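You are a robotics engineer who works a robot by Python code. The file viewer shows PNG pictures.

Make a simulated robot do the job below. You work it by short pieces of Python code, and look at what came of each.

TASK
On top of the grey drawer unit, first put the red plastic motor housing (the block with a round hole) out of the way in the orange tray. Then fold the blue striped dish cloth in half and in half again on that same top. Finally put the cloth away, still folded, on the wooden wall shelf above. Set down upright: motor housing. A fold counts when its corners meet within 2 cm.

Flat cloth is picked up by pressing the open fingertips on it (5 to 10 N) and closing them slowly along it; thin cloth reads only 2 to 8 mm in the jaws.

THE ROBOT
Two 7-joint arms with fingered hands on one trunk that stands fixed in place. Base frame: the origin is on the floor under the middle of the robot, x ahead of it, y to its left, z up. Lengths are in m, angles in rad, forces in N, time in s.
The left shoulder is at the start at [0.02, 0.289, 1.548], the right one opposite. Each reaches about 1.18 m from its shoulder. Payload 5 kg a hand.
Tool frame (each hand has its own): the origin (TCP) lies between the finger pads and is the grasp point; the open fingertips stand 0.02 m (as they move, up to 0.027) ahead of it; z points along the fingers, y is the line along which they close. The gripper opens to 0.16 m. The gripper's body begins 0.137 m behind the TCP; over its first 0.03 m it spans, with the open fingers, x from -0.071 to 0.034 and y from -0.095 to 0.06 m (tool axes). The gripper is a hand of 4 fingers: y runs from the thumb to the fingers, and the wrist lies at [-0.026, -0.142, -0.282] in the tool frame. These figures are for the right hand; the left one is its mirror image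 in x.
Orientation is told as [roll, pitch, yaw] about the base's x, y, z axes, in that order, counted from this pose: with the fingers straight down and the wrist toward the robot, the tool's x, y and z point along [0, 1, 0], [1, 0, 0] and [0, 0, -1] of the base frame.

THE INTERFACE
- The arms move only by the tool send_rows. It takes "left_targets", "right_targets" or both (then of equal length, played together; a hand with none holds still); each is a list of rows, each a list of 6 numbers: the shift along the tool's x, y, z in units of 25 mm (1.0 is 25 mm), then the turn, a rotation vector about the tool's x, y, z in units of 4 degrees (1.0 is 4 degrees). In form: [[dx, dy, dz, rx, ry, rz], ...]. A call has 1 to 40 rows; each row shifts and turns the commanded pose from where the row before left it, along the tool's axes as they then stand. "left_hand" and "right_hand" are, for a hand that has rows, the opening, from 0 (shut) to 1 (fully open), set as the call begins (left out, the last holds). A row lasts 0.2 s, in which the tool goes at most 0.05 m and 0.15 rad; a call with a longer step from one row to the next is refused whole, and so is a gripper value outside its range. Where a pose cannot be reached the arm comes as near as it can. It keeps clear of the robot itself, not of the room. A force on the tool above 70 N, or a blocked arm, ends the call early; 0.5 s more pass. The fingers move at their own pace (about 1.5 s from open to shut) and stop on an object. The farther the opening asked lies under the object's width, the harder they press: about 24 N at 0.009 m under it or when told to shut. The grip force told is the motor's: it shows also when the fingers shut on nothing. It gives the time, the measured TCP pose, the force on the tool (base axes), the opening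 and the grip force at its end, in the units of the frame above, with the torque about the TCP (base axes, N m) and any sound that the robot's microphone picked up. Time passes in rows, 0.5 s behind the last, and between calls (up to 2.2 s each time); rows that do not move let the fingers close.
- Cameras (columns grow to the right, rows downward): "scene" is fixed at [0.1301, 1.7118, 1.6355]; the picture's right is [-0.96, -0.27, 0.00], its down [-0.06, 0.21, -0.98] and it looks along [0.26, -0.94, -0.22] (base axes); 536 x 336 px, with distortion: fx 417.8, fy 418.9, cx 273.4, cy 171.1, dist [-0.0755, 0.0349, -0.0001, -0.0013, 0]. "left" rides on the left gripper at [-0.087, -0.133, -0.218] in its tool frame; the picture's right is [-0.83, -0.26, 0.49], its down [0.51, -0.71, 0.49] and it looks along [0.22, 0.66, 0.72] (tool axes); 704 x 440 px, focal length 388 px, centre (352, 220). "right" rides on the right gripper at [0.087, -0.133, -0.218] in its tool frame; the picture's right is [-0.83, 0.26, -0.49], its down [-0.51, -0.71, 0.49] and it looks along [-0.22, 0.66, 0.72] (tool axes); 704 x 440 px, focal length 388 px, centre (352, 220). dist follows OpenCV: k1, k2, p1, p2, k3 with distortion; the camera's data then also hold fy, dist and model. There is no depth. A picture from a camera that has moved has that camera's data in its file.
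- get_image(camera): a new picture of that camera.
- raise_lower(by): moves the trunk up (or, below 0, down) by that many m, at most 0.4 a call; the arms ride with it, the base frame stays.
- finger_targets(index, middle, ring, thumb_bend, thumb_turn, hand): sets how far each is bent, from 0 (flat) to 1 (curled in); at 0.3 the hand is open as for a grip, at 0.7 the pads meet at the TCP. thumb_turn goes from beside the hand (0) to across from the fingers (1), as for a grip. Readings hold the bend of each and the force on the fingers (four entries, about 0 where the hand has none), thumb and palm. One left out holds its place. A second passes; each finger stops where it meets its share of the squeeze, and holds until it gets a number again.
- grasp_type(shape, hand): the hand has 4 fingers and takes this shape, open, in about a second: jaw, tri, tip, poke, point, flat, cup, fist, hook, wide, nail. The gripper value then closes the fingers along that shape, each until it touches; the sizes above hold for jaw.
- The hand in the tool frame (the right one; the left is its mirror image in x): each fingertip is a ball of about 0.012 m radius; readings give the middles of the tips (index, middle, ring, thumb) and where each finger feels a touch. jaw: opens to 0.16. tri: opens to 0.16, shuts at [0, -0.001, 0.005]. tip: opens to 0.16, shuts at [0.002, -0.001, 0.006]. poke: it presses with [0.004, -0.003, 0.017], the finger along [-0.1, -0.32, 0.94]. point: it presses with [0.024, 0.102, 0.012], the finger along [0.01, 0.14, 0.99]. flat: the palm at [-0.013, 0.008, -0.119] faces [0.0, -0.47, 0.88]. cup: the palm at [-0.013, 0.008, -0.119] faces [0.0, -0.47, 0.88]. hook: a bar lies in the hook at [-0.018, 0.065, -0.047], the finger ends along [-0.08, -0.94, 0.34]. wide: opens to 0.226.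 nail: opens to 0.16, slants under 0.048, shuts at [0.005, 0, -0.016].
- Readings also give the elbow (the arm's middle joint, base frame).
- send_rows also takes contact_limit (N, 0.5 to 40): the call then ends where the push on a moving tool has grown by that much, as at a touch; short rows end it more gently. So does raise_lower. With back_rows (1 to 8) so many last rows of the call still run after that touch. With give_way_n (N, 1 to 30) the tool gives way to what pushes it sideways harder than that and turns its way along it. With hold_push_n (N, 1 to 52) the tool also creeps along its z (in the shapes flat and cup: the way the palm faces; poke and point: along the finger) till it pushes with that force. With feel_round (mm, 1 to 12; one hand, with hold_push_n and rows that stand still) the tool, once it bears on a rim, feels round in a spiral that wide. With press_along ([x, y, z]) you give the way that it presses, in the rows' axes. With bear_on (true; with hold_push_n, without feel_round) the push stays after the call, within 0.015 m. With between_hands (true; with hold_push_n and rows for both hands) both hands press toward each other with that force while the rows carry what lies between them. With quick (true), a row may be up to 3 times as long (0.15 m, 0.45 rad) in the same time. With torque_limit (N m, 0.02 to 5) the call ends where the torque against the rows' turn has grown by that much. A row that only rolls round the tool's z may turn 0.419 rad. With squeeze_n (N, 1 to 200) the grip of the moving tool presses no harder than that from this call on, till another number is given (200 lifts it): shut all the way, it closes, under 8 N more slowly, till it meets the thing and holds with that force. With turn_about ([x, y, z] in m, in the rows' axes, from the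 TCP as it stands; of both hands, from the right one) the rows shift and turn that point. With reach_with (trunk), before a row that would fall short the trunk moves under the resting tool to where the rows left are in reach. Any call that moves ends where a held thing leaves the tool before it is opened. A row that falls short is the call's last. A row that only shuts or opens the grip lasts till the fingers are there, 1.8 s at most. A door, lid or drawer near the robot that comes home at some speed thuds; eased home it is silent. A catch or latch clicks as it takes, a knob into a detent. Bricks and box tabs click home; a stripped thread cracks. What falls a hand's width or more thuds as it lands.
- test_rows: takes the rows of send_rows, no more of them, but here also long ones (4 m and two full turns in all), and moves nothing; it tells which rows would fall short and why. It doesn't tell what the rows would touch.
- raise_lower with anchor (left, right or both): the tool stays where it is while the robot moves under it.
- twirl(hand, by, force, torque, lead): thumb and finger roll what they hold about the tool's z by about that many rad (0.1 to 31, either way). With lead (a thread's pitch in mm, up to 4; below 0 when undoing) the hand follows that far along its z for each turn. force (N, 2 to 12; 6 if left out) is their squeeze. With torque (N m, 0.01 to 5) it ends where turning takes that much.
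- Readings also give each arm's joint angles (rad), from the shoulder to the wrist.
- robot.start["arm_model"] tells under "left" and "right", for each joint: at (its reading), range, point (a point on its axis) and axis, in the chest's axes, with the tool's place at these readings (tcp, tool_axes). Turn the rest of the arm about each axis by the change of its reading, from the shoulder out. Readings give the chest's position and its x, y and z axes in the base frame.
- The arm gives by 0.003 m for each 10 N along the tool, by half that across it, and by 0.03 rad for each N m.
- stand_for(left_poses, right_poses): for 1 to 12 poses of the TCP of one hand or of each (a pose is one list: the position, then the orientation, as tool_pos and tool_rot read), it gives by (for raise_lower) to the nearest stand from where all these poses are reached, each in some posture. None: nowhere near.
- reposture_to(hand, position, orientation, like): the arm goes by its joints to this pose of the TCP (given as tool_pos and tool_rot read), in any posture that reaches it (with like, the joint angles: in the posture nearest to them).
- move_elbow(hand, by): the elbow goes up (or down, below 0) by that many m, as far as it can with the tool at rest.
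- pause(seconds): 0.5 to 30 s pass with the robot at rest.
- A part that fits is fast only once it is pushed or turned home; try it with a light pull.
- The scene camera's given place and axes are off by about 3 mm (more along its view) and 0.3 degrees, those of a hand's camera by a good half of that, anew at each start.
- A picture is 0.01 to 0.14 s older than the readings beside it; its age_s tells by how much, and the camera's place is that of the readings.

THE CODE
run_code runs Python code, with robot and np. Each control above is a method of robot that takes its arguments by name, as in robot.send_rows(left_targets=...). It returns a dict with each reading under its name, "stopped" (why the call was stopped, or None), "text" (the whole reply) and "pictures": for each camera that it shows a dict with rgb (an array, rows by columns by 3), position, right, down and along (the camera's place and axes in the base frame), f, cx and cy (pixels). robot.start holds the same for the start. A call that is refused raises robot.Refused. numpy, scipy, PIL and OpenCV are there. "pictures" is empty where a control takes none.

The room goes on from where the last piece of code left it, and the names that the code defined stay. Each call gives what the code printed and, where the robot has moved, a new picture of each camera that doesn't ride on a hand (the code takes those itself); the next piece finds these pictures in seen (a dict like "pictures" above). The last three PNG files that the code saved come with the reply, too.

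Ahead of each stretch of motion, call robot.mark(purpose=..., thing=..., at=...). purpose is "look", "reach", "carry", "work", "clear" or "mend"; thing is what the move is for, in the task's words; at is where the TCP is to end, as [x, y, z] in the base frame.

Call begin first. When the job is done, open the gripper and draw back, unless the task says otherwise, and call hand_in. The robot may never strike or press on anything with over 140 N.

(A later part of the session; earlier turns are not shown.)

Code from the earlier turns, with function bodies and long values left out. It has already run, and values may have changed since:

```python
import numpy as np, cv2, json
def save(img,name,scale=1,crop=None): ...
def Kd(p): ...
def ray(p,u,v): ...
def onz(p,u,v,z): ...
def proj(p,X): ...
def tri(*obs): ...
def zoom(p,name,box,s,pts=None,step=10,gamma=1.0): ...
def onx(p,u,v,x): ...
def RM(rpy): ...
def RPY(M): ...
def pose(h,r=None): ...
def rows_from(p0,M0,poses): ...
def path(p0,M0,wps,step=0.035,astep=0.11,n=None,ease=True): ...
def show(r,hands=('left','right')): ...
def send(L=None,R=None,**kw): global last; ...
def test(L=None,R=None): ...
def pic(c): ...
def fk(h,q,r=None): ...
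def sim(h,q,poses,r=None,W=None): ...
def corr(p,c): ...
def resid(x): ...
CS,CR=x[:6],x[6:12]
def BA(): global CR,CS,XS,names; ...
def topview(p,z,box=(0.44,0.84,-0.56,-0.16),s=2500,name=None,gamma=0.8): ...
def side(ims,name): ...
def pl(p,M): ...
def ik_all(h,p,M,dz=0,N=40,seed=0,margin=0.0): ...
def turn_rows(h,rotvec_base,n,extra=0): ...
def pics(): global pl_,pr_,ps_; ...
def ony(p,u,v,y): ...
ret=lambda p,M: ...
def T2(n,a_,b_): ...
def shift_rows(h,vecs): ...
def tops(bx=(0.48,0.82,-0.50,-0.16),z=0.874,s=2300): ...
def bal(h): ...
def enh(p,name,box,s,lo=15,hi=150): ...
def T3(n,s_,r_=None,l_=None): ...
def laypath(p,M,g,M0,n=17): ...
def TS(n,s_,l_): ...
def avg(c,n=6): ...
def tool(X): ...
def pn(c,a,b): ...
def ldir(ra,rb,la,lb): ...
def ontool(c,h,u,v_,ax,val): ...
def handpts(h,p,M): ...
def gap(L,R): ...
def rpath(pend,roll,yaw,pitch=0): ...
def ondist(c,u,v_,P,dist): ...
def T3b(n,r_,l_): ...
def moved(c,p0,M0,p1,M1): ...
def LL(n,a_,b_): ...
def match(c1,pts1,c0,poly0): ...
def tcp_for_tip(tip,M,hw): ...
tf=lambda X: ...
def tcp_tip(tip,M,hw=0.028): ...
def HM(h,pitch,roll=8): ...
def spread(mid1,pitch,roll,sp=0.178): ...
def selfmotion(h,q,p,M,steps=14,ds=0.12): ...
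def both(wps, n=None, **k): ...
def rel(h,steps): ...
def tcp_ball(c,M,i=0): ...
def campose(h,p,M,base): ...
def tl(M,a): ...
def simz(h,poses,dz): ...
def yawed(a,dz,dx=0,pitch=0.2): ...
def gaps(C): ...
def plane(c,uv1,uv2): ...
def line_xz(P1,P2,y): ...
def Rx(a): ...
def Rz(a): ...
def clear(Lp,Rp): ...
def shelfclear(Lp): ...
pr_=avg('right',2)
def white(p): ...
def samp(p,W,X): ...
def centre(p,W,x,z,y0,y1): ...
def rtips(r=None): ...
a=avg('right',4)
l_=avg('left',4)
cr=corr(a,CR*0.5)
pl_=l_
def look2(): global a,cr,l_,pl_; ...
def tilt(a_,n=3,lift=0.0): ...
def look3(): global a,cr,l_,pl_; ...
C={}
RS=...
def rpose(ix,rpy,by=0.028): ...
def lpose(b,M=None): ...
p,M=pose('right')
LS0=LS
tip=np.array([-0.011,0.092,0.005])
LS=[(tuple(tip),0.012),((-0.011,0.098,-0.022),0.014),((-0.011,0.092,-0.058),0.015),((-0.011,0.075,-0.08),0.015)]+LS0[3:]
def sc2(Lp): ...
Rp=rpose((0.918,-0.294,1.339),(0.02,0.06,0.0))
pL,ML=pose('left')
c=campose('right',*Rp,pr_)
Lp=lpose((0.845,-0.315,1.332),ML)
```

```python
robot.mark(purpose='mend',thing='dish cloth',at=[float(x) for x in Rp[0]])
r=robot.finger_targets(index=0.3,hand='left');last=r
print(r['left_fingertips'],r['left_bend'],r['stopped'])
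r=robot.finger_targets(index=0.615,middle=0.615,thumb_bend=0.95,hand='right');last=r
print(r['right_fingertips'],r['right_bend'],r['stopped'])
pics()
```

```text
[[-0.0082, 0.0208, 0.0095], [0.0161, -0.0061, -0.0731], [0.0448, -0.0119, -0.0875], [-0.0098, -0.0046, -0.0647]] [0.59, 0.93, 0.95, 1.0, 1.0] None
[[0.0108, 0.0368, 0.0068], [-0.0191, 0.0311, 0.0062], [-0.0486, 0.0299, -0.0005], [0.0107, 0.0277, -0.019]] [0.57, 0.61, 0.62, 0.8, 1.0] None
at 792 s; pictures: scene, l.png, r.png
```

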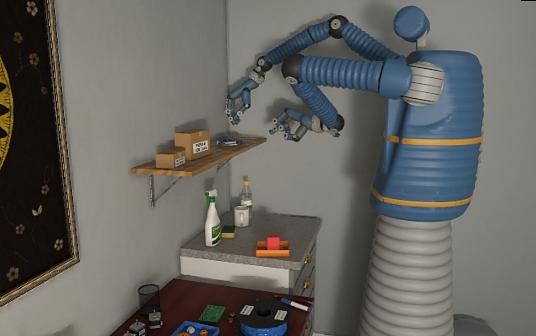

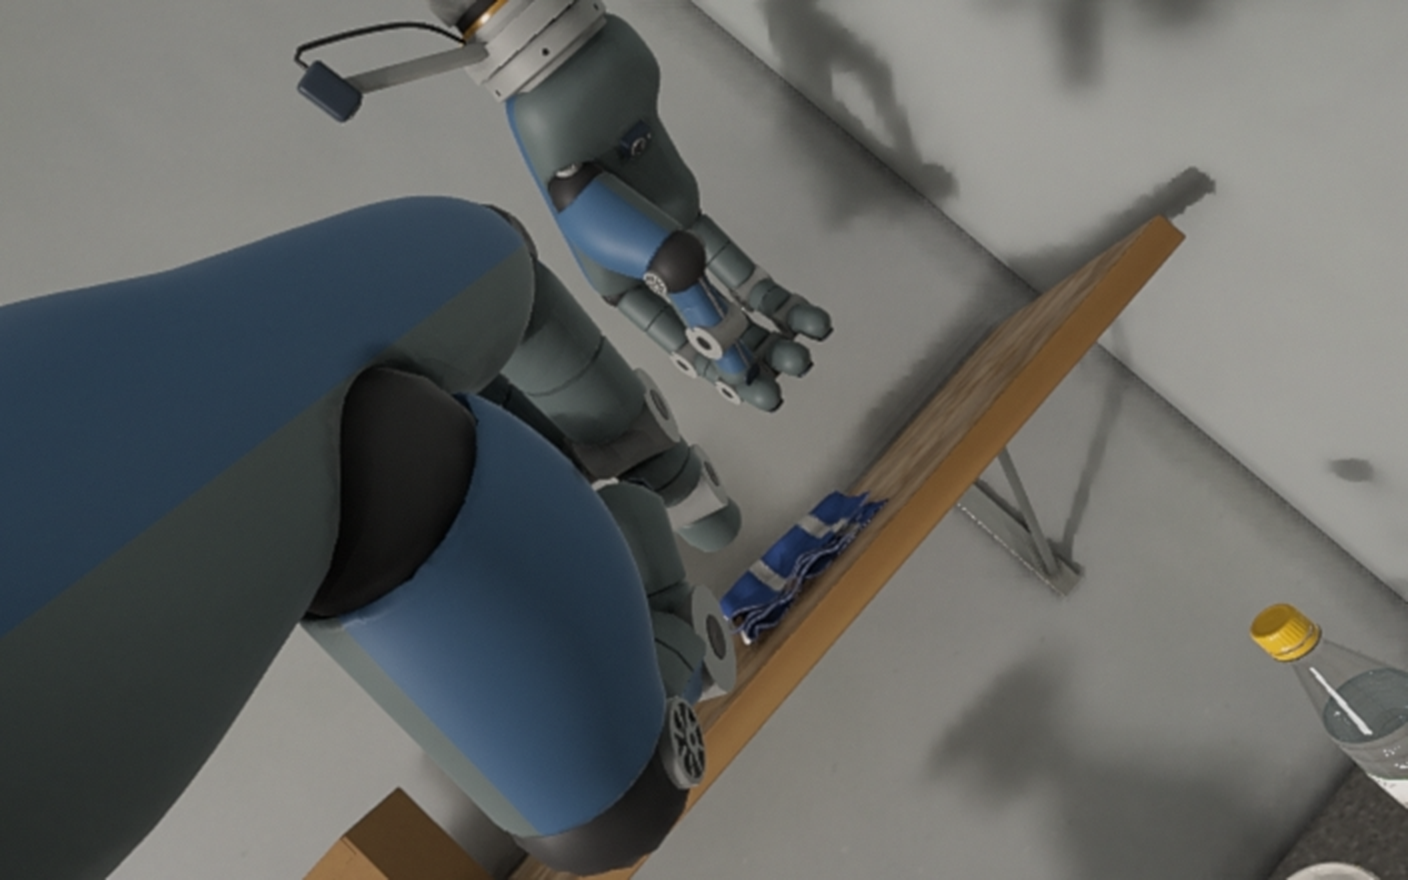

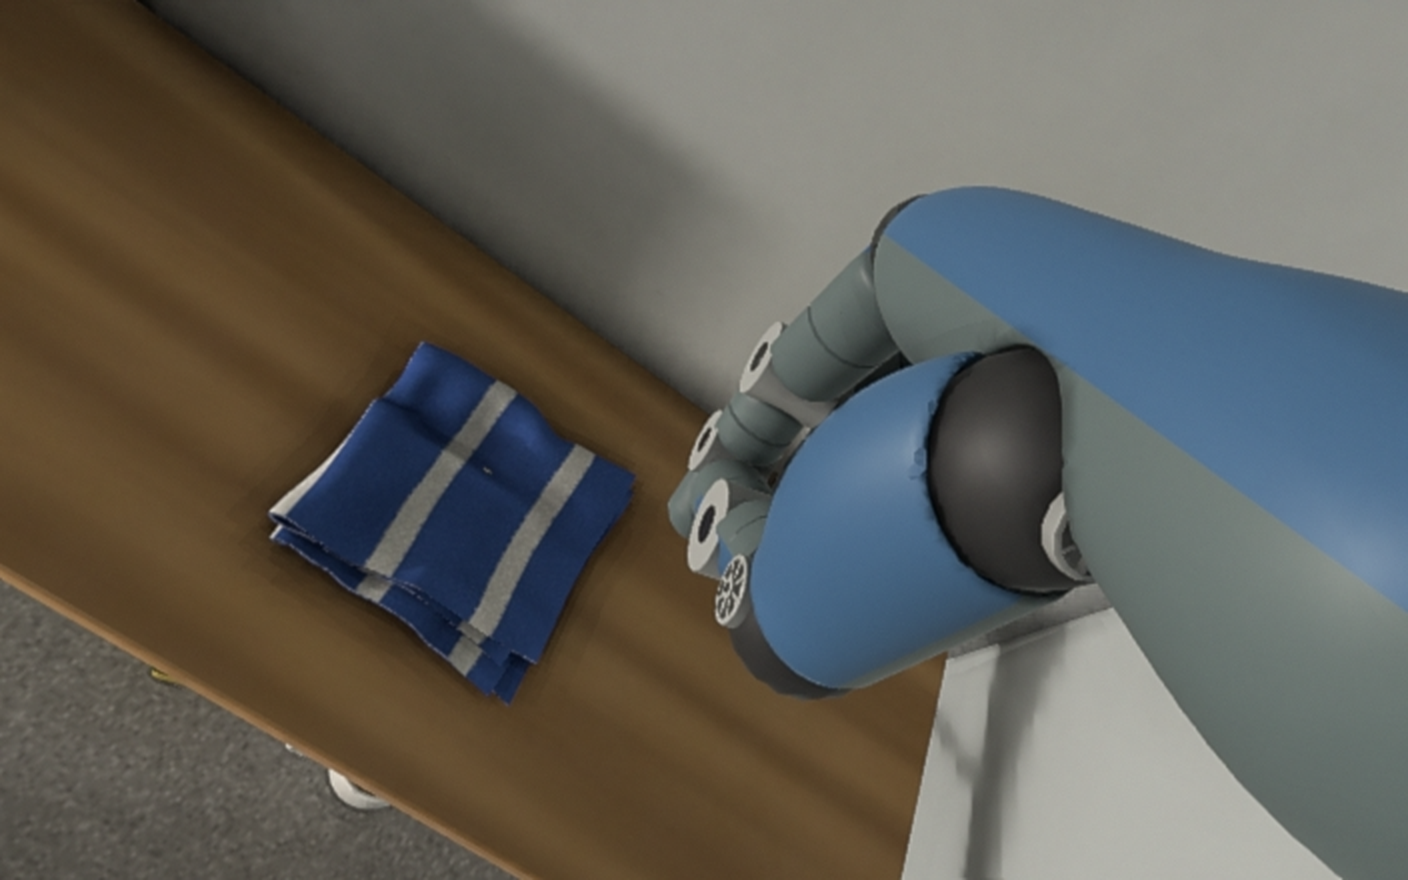

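```python
print(last['text'])
```

```text
time_s: 791.8
left_tool_pos: [0.6542, -0.2323, 1.3715]
left_tool_rot: [0.441, -0.797, -0.607]
left_force: [0.2, -0.2, 0.8]
left_mean force: [-0.24, -0.16, -0.12]
left_wrist_torque: [0.0, 0.02, -0.01]
left_width: 0.0755
left_finger_force: 0.0
left_shape: fingers
left_bend: [0.49, 0.93, 0.95, 1.0, 1.0]
left_finger forces: [0.0, 0.0, 0.0, 0.0, 0.0, 0.0]
left_fingertips: [[-0.0092, 0.0421, 0.0127], [0.0161, -0.0061, -0.0731], [0.0448, -0.0119, -0.0875], [-0.0098, -0.0046, -0.0647]]
left_joint angles: [1.737, -0.157, 1.038, 1.868, 0.14, 1.658, -1.283]
left_elbow: [0.4549, 0.1855, 1.6854]
right_tool_pos: [0.8835, -0.3637, 1.4315]
right_tool_rot: [0.006, 0.071, 0.102]
right_force: [0.7, -0.5, 0.0]
right_mean force: [0.22, 0.07, 0.06]
right_wrist_torque: [0.03, -0.01, -0.01]
right_width: 0.0132
right_finger_force: 0.0
right_shape: fingers
right_bend: [0.57, 0.61, 0.62, 0.8, 1.0]
right_finger forces: [0.1, 0.0, 0.0, 0.0, 0.0, 0.0]
right_fingertips: [[0.0108, 0.0368, 0.0068], [-0.0191, 0.0311, 0.0062], [-0.0486, 0.0299, -0.0005], [0.0107, 0.0277, -0.019]]
right_joint angles: [2.297, 0.183, 0.01, 1.216, 0.037, -0.51, -0.295]
right_elbow: [0.3698, -0.3689, 1.8962]
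trunk travel left (down, up): [-0.632, 0.058]
chest position: [0.0141, -0.0056, 1.6292]
chest axes: [[1.0, 0.0, -0.0086], [0.0, 1.0, 0.003], [0.0086, -0.003, 1.0]]
stops so far: 1
at 792 s; pictures: none, as the robot has not moved
```

```python
RS=[((0.005,0.008,-0.006),0.013),((0.003,-0.016,-0.022),0.017),((0.002,-0.034,-0.045),0.015),((0.001,-0.052,-0.068),0.021)]+RS[4:]
for pit in (0.06,0.12,0.2):
  for yaw in (0,0.15):
    Re=rpose((0.904,-0.294,1.339),(0.02,pit,yaw),by=0.031)
    print(pit,yaw,np.round(Re[0],3),[clear(lpose((0.845,-0.315,1.332),RM(rp)),Re) for rp in ((0.441,-0.797,-0.607),(0.55,-0.85,-0.8),(0.441,-0.87,-0.607))])
print([sc2(lpose((0.845,-0.315,1.332),RM(rp))) for rp in ((0.441,-0.797,-0.607),(0.55,-0.85,-0.8),(0.441,-0.87,-0.607))])
Lp=lpose((0.845,-0.315,1.332),ML)
A=np.array([Lp[0]+Lp[1]@np.array(c) for c,_ in LS]);B=np.array([Re[0]+Re[1]@np.array(c) for c,_ in RS])
Dm=np.linalg.norm(A[:,None]-B[None],axis=2)-np.array([x for _,x in LS])[:,None]-np.array([x for _,x in RS])[None]
print(np.round(Dm[:6,:7],3));print(np.round(A[:6],3),np.round(B[:7],3))
```

```text
0.06 0 [ 0.873 -0.304  1.347] [0.007, 0.009, 0.009]
0.06 0.15 [ 0.875 -0.309  1.347] [0.007, 0.009, 0.008]
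0.12 0 [ 0.874 -0.304  1.349] [0.01, 0.012, 0.011]
0.12 0.15 [ 0.876 -0.309  1.349] [0.01, 0.012, 0.011]
0.2 0 [ 0.875 -0.304  1.351] [0.014, 0.016, 0.015]
0.2 0.15 [ 0.877 -0.309  1.351] [0.014, 0.016, 0.015]
[(0.017, 4), (0.011, 9), (0.013, 4)]
[[0.023 0.02  0.043 0.063 0.096 0.128 0.124]
 [0.032 0.014 0.026 0.041 0.073 0.105 0.107]
 [0.063 0.037 0.034 0.035 0.061 0.092 0.105]
 [0.089 0.064 0.058 0.053 0.073 0.101 0.121]
 [0.072 0.056 0.06  0.066 0.092 0.121 0.135]
 [0.08  0.064 0.067 0.07  0.093 0.119 0.133]]
[[ 0.845 -0.315  1.332]
 [ 0.828 -0.317  1.353]
 [ 0.796 -0.314  1.372]
 [ 0.769 -0.307  1.374]
 [ 0.79  -0.273  1.351]
 [ 0.794 -0.246  1.362]] [[ 0.885 -0.302  1.355]
 [ 0.865 -0.308  1.376]
 [ 0.852 -0.311  1.402]
 [ 0.84  -0.315  1.428]
 [ 0.834 -0.317  1.462]
 [ 0.836 -0.318  1.497]
 [ 0.892 -0.33   1.511]]
at 792 s; pictures: none, as the robot has not moved
```

```python
r=robot.finger_targets(index=0.595,middle=0.605,thumb_bend=0.765,hand='right');last=r
print(r['right_fingertips'],r['right_bend'],r['left_fingertips'][0],r['left_bend'])
pL,ML=pose('left');pR,MR=pose('right')
Lh=lpose((0.843,-0.315,1.347),ML)
Rp=rpose((0.918,-0.294,1.339),(0.02,0.12,0.0),by=0.033);Rh=(Rp[0]+np.array([0,0,0.014]),Rp[1])
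PL=path(pL,ML,[(Lh[0]+np.array([-0.05,0.01,0.03]),ML),Lh],n=11)
PR=path(pR,MR,[(Rh[0]+np.array([0.003,-0.01,0.025]),Rh[1]),Rh],n=11)
print([clear(a_,b_) for a_,b_ in zip(PL,PR)],[sc2(x)[0] for x in PL])
print([np.round(x[0]+x[1]@tip,3).tolist() for x in PL])
t_=robot.test_rows(left_targets=rows_from(pL,ML,PL),right_targets=rows_from(pR,MR,PR))['text'];print(t_)
```

```text
[[0.0111, 0.0337, 0.0054], [-0.0189, 0.0319, 0.0065], [-0.0486, 0.0299, -0.0005], [0.0052, 0.0045, -0.0019]] [0.59, 0.6, 0.62, 0.76, 1.0] [-0.0102, 0.0735, 0.0102] [0.36, 0.93, 0.95, 1.0, 1.0]
[0.134, 0.123, 0.11, 0.096, 0.083, 0.071, 0.06, 0.047, 0.034, 0.026, 0.022] [0.152, 0.14, 0.123, 0.108, 0.092, 0.077, 0.064, 0.052, 0.042, 0.029, 0.023]
[[0.713, -0.281, 1.428], [0.724, -0.285, 1.421], [0.738, -0.29, 1.411], [0.753, -0.294, 1.402], [0.767, -0.298, 1.393], [0.782, -0.302, 1.384], [0.797, -0.306, 1.375], [0.811, -0.309, 1.366], [0.826, -0.312, 1.357], [0.838, -0.314, 1.35], [0.843, -0.315, 1.347]]
every row is in reach
left fingertips at the last pose, as now bent (base frame): [[0.837, -0.307, 1.33], [0.735, -0.25, 1.334], [0.729, -0.222, 1.348], [0.735, -0.275, 1.322]]
right fingertips at the last pose, as now bent (base frame): [[0.918, -0.294, 1.354], [0.916, -0.324, 1.353], [0.914, -0.355, 1.359], [0.891, -0.301, 1.365]]
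at 793 s; pictures: scene
```

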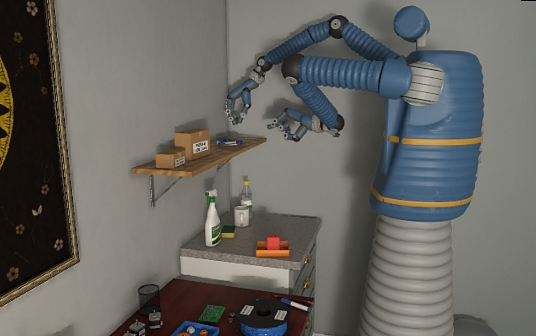

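```python
Lh=lpose((0.843,-0.315,1.354),ML);Rh=(Rp[0]+np.array([0,0,0.02]),Rp[1])
PL=path(pL,ML,[(Lh[0]+np.array([-0.05,0.01,0.03]),ML),Lh],n=11)
PR=path(pR,MR,[(Rh[0]+np.array([0.003,-0.01,0.025]),Rh[1]),Rh],n=11)
print([clear(a_,b_) for a_,b_ in zip(PL,PR)])
t_=robot.test_rows(left_targets=rows_from(pL,ML,PL),right_targets=rows_from(pR,MR,PR))['text'];print(t_)
def ltip(r=None):
    r=r or last;p,M=pose('left',r);return np.round(p+M@np.array(r['left_fingertips'][0]),4)
def look4():
    global a,l_,cr,pl_
    pics()
    a=avg('right',4);cr=corr(a,CR*0.5)
    zoom(a,'z.png',(220,240,420,440),6,gamma=0.6)
if t_.startswith('every row'):
    r=send(L=PL,R=PR);print(ltip(),r['left_fingertips'][0],r['left_bend'],rtips());look4()
```

```text
[0.134, 0.122, 0.108, 0.095, 0.081, 0.069, 0.058, 0.046, 0.033, 0.025, 0.021]
every row is in reach
left fingertips at the last pose, as now bent (base frame): [[0.837, -0.307, 1.337], [0.735, -0.25, 1.341], [0.729, -0.222, 1.354], [0.734, -0.275, 1.329]]
right fingertips at the last pose, as now bent (base frame): [[0.918, -0.295, 1.36], [0.916, -0.325, 1.36], [0.914, -0.355, 1.366], [0.891, -0.301, 1.371]]
t 796.1 stopped: None
left pos [0.7909, -0.2696, 1.2949] rot [0.441, -0.797, -0.607] F [0.3, 0.4, -1.2] T [0.02, 0.02, 0.01] w 0.104 grip 0.0 ff [0.0, 0.0, 0.1, 0.0, 0.1, 0.1] elbow [0.4487, 0.1608, 1.618]
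right pos [0.887, -0.3057, 1.3685] rot [0.018, 0.126, 0.0] F [-0.5, 0.8, 0.6] T [-0.04, 0.02, 0.0] w 0.0161 grip 0.2 ff [0.1, 0.0, 0.0, 0.0, 0.0, 0.1] elbow [0.3968, -0.3142, 1.8685]
  > left joints allow a turn about the tool's z of: [2.269, -0.873]
  > right joints allow a turn about the tool's z of: [1.396, -0.873]
  > stops so far: 1
[ 0.8445 -0.3149  1.3518] [-0.0104, 0.0895, 0.0064] [0.3, 0.93, 0.95, 1.0, 1.0] [[ 0.9198 -0.2945  1.3591]
 [ 0.9178 -0.3245  1.3577]
 [ 0.9166 -0.3543  1.3644]
 [ 0.8917 -0.3005  1.3699]]
at 796 s; pictures: scene, l.png, r.png, z.png
```

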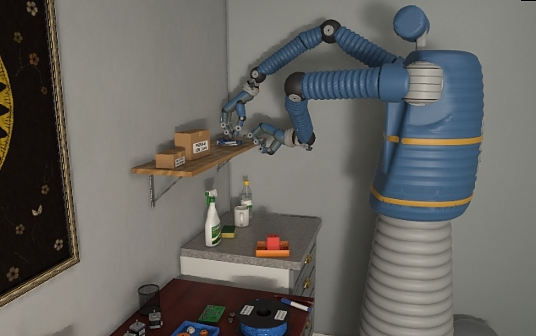

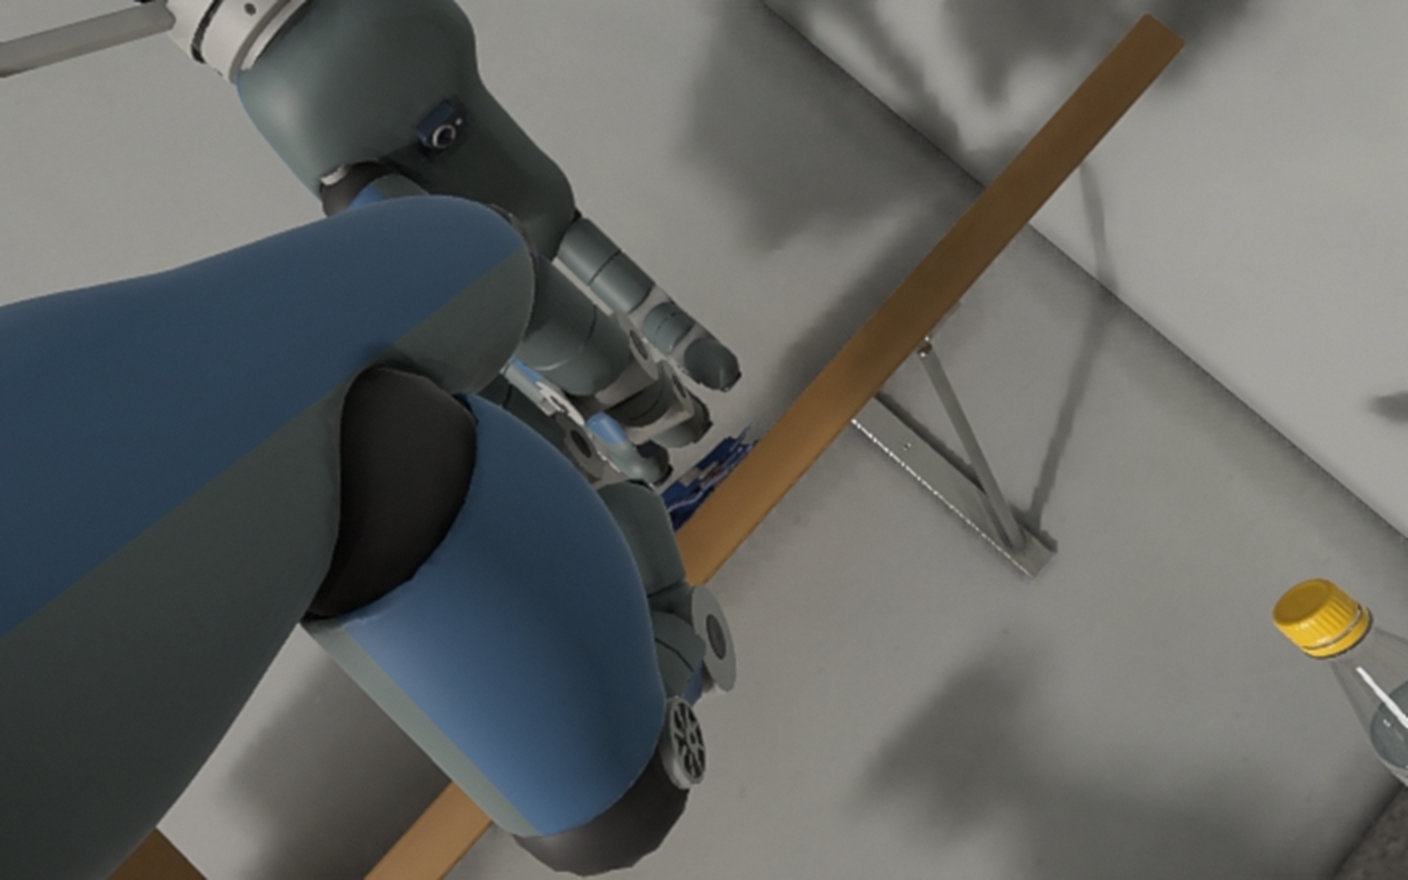

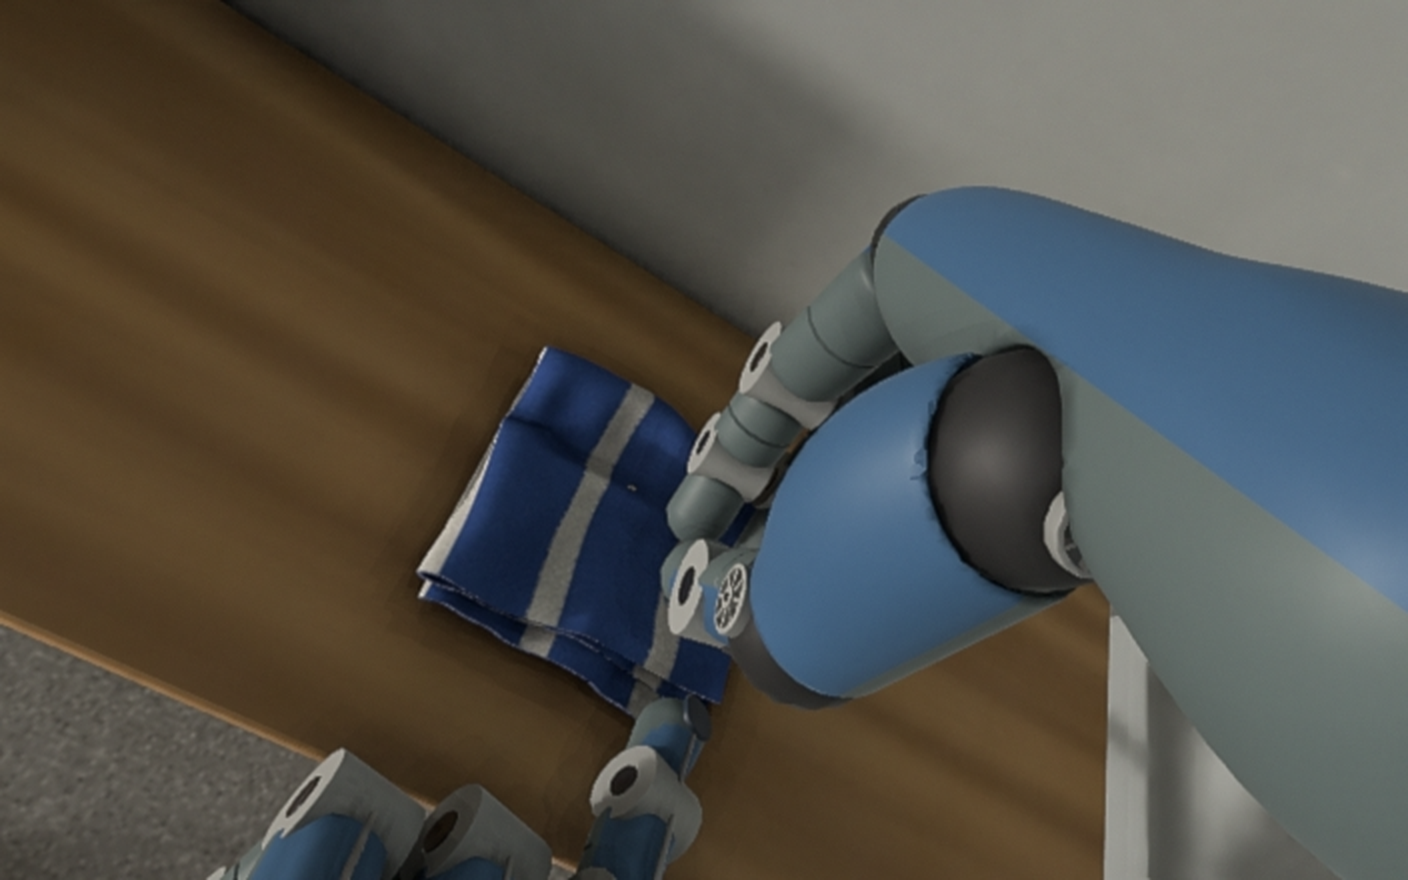

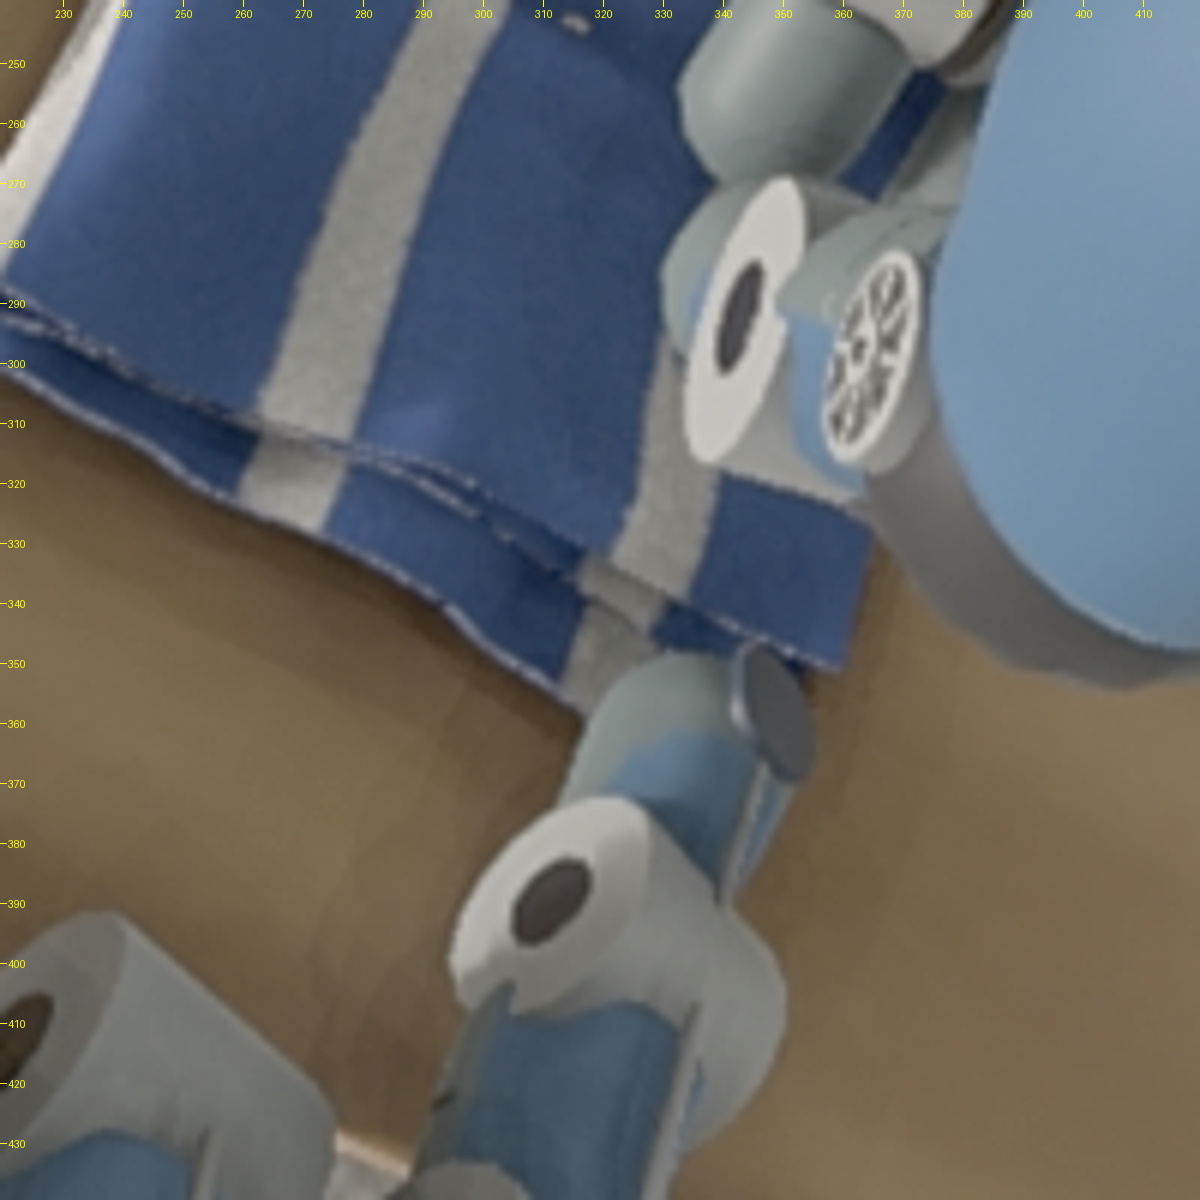

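```python
for nm,uv,z in (('low s2 left',(313,357),1.3215),('2nd s2',(322,341),1.325),('top s2',(328,336),1.328),('C1',(359.5,352),1.328)): print(nm,onz(cr,*uv,z))
pL,ML=pose('left');pR,MR=pose('right')
ss=(0.2,0.42,0.62,0.76,0.85,0.91,0.96,1.0)
PL=[(pL+np.array([0,0,-0.0215])*s,ML) for s in ss]
PR=[(pR+np.array([0,0,-0.015])*min(1,s/0.85),MR) for s in ss]
r=send(L=PL,R=PR,contact_limit=1.5);print(ltip(),r.get('left_touch'),rtips());look4()
```

```text
low s2 left [ 0.8525 -0.3096  1.3215]
2nd s2 [ 0.8649 -0.3107  1.325 ]
top s2 [ 0.8693 -0.3127  1.328 ]
C1 [ 0.8692 -0.3408  1.328 ]
t 798.5 stopped: None
left pos [0.7898, -0.2688, 1.2724] rot [0.441, -0.799, -0.607] F [-0.3, 0.0, 0.6] T [0.01, -0.02, -0.01] w 0.1051 grip 0.1 ff [0.0, 0.0, 0.0, 0.1, 0.0, 0.1] elbow [0.4432, 0.1561, 1.6053]
right pos [0.8856, -0.3047, 1.3541] rot [0.018, 0.126, 0.0] F [-0.4, 0.2, 0.5] T [0.0, 0.0, -0.02] w 0.0161 grip 0.0 ff [0.0, 0.0, 0.0, 0.0, 0.1, 0.0] elbow [0.4033, -0.3101, 1.8649]
  > left joints allow a turn about the tool's z of: [2.269, -0.873]
  > right joints allow a turn about the tool's z of: [1.396, -0.873]
  > stops so far: 1
[ 0.8437 -0.3165  1.3326] None [[ 0.9184 -0.2935  1.3447]
 [ 0.9164 -0.3235  1.3433]
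 [ 0.9152 -0.3533  1.35  ]
 [ 0.8903 -0.2995  1.3555]]
at 798 s; pictures: scene, l.png, r.png, z.png
```

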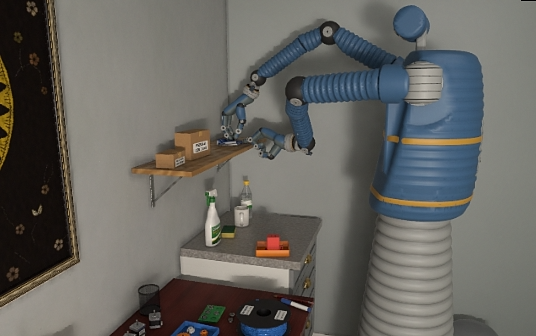

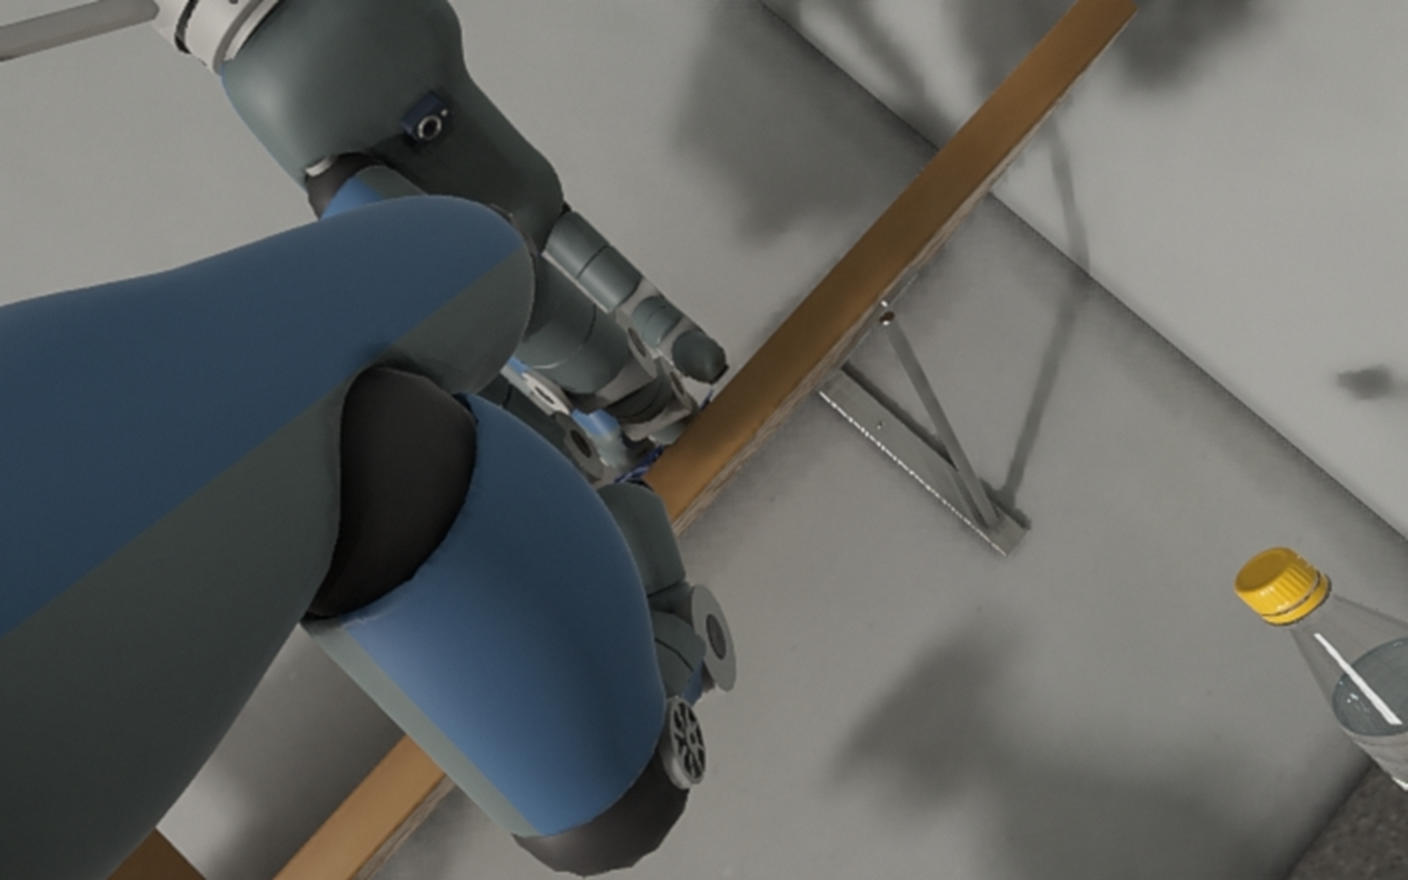

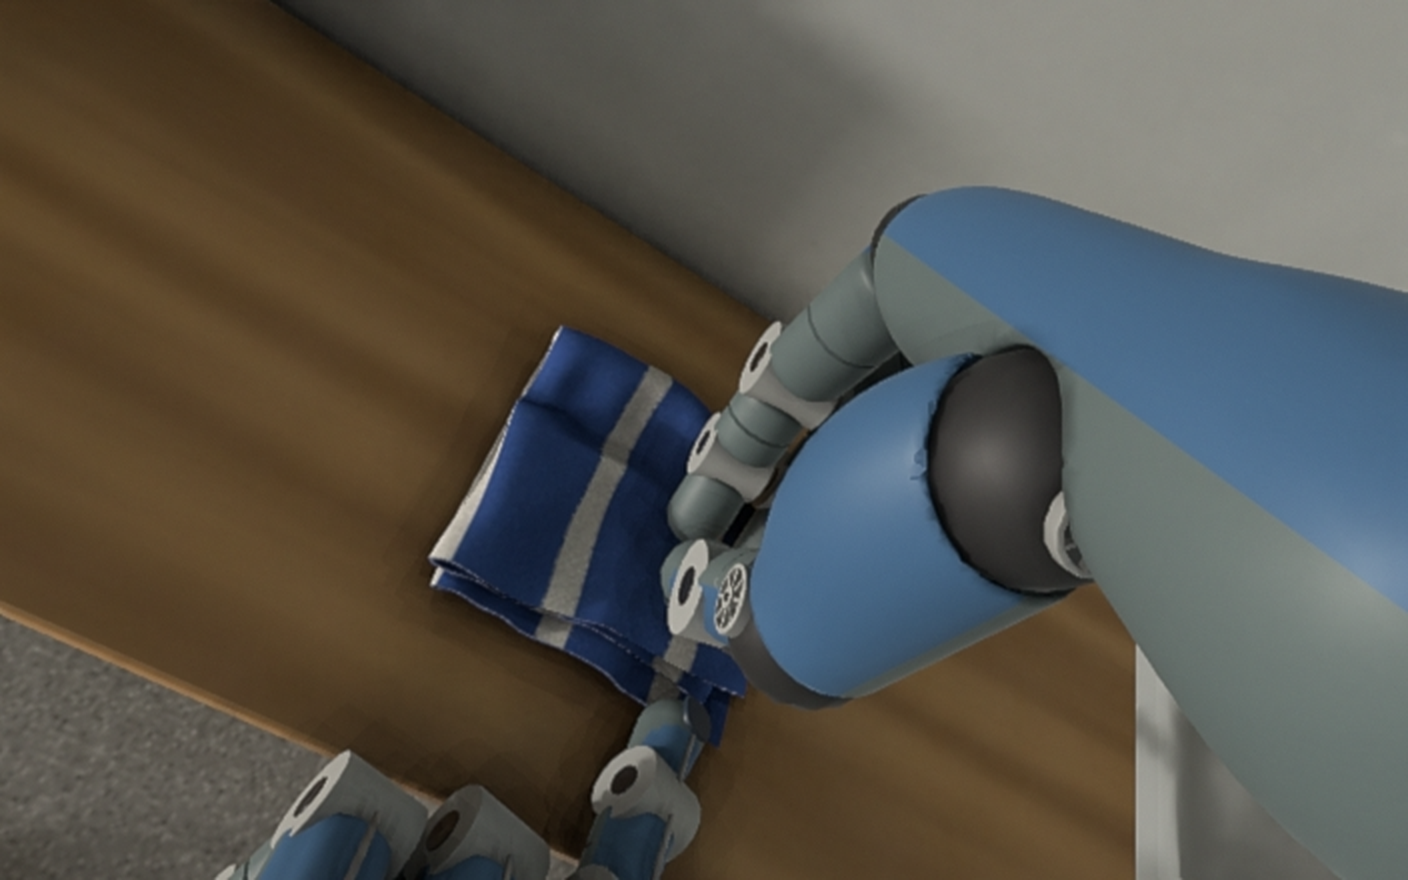

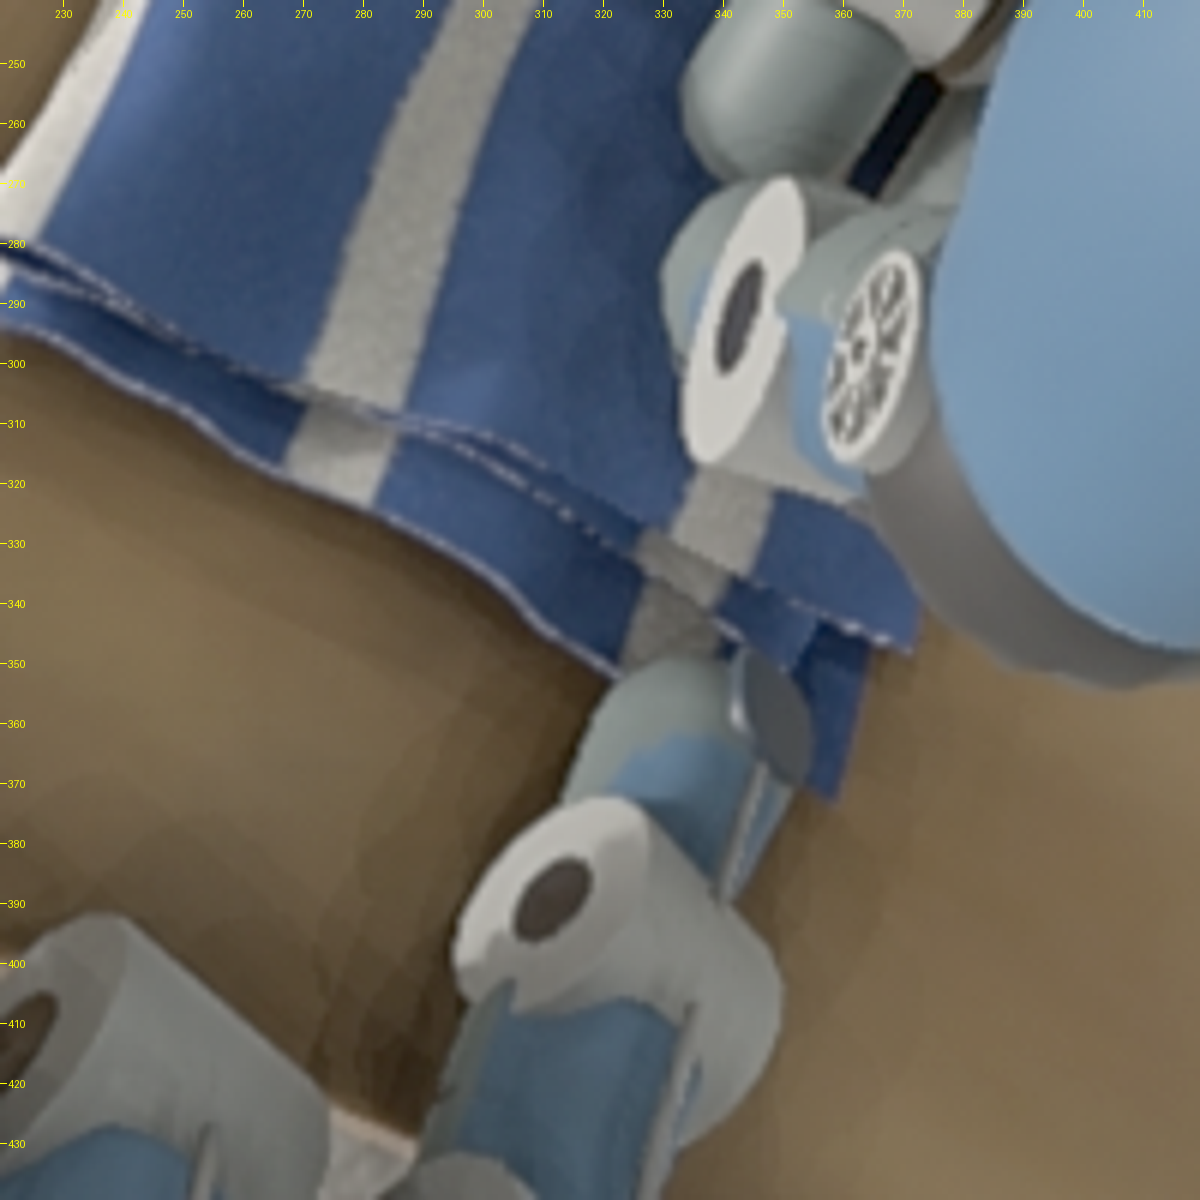

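```python
pL,ML=pose('left');pR,MR=pose('right')
ss=(0.4,0.7,0.9,1.0)
PL=[(pL+np.array([0.0005,0,-0.002])*s,ML) for s in ss]
PR=[(pR+np.array([0,0,-0.0044])*min(1,s/0.9),MR) for s in ss]
r=send(L=PL,R=PR,contact_limit=1.5);print(ltip(),r.get('left_touch'),rtips(),r.get('right_touch'));look4()
```

```text
t 799.2 stopped: stopped in row 1 (left hand): the force on the tool changed by as much as was asked; the commanded pose now lies on the row's line, as far along as the tool got
left pos [0.7899, -0.2688, 1.2724] rot [0.441, -0.797, -0.607] F [-0.5, -0.4, 0.0] T [-0.07, -0.07, -0.01] w 0.1044 grip 0.5 ff [0.9, 0.1, 0.0, 0.0, 0.0, 0.1] elbow [0.4432, 0.1561, 1.6053]
right pos [0.8852, -0.3049, 1.3541] rot [0.018, 0.126, 0.0] F [0.2, 0.1, 0.2] T [0.03, -0.01, 0.02] w 0.0161 grip 0.1 ff [0.0, 0.0, 0.0, 0.0, 0.0, 0.1] elbow [0.4033, -0.3101, 1.8649]
  > left joints allow a turn about the tool's z of: [2.269, -0.873]
  > right joints allow a turn about the tool's z of: [1.396, -0.873]
  > stops so far: 1
  > stopped in row 1 (left hand): the force on the tool changed by as much as was asked; the commanded pose now lies on the row's line, as far along as the tool got
[ 0.8433 -0.3147  1.3308] [[-0.0143, 0.0829, 0.0118], None, None, None] [[ 0.918  -0.2937  1.3447]
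 [ 0.916  -0.3237  1.3433]
 [ 0.9148 -0.3535  1.35  ]
 [ 0.8899 -0.2997  1.3555]] None
at 799 s; pictures: scene, l.png, r.png, z.png
```

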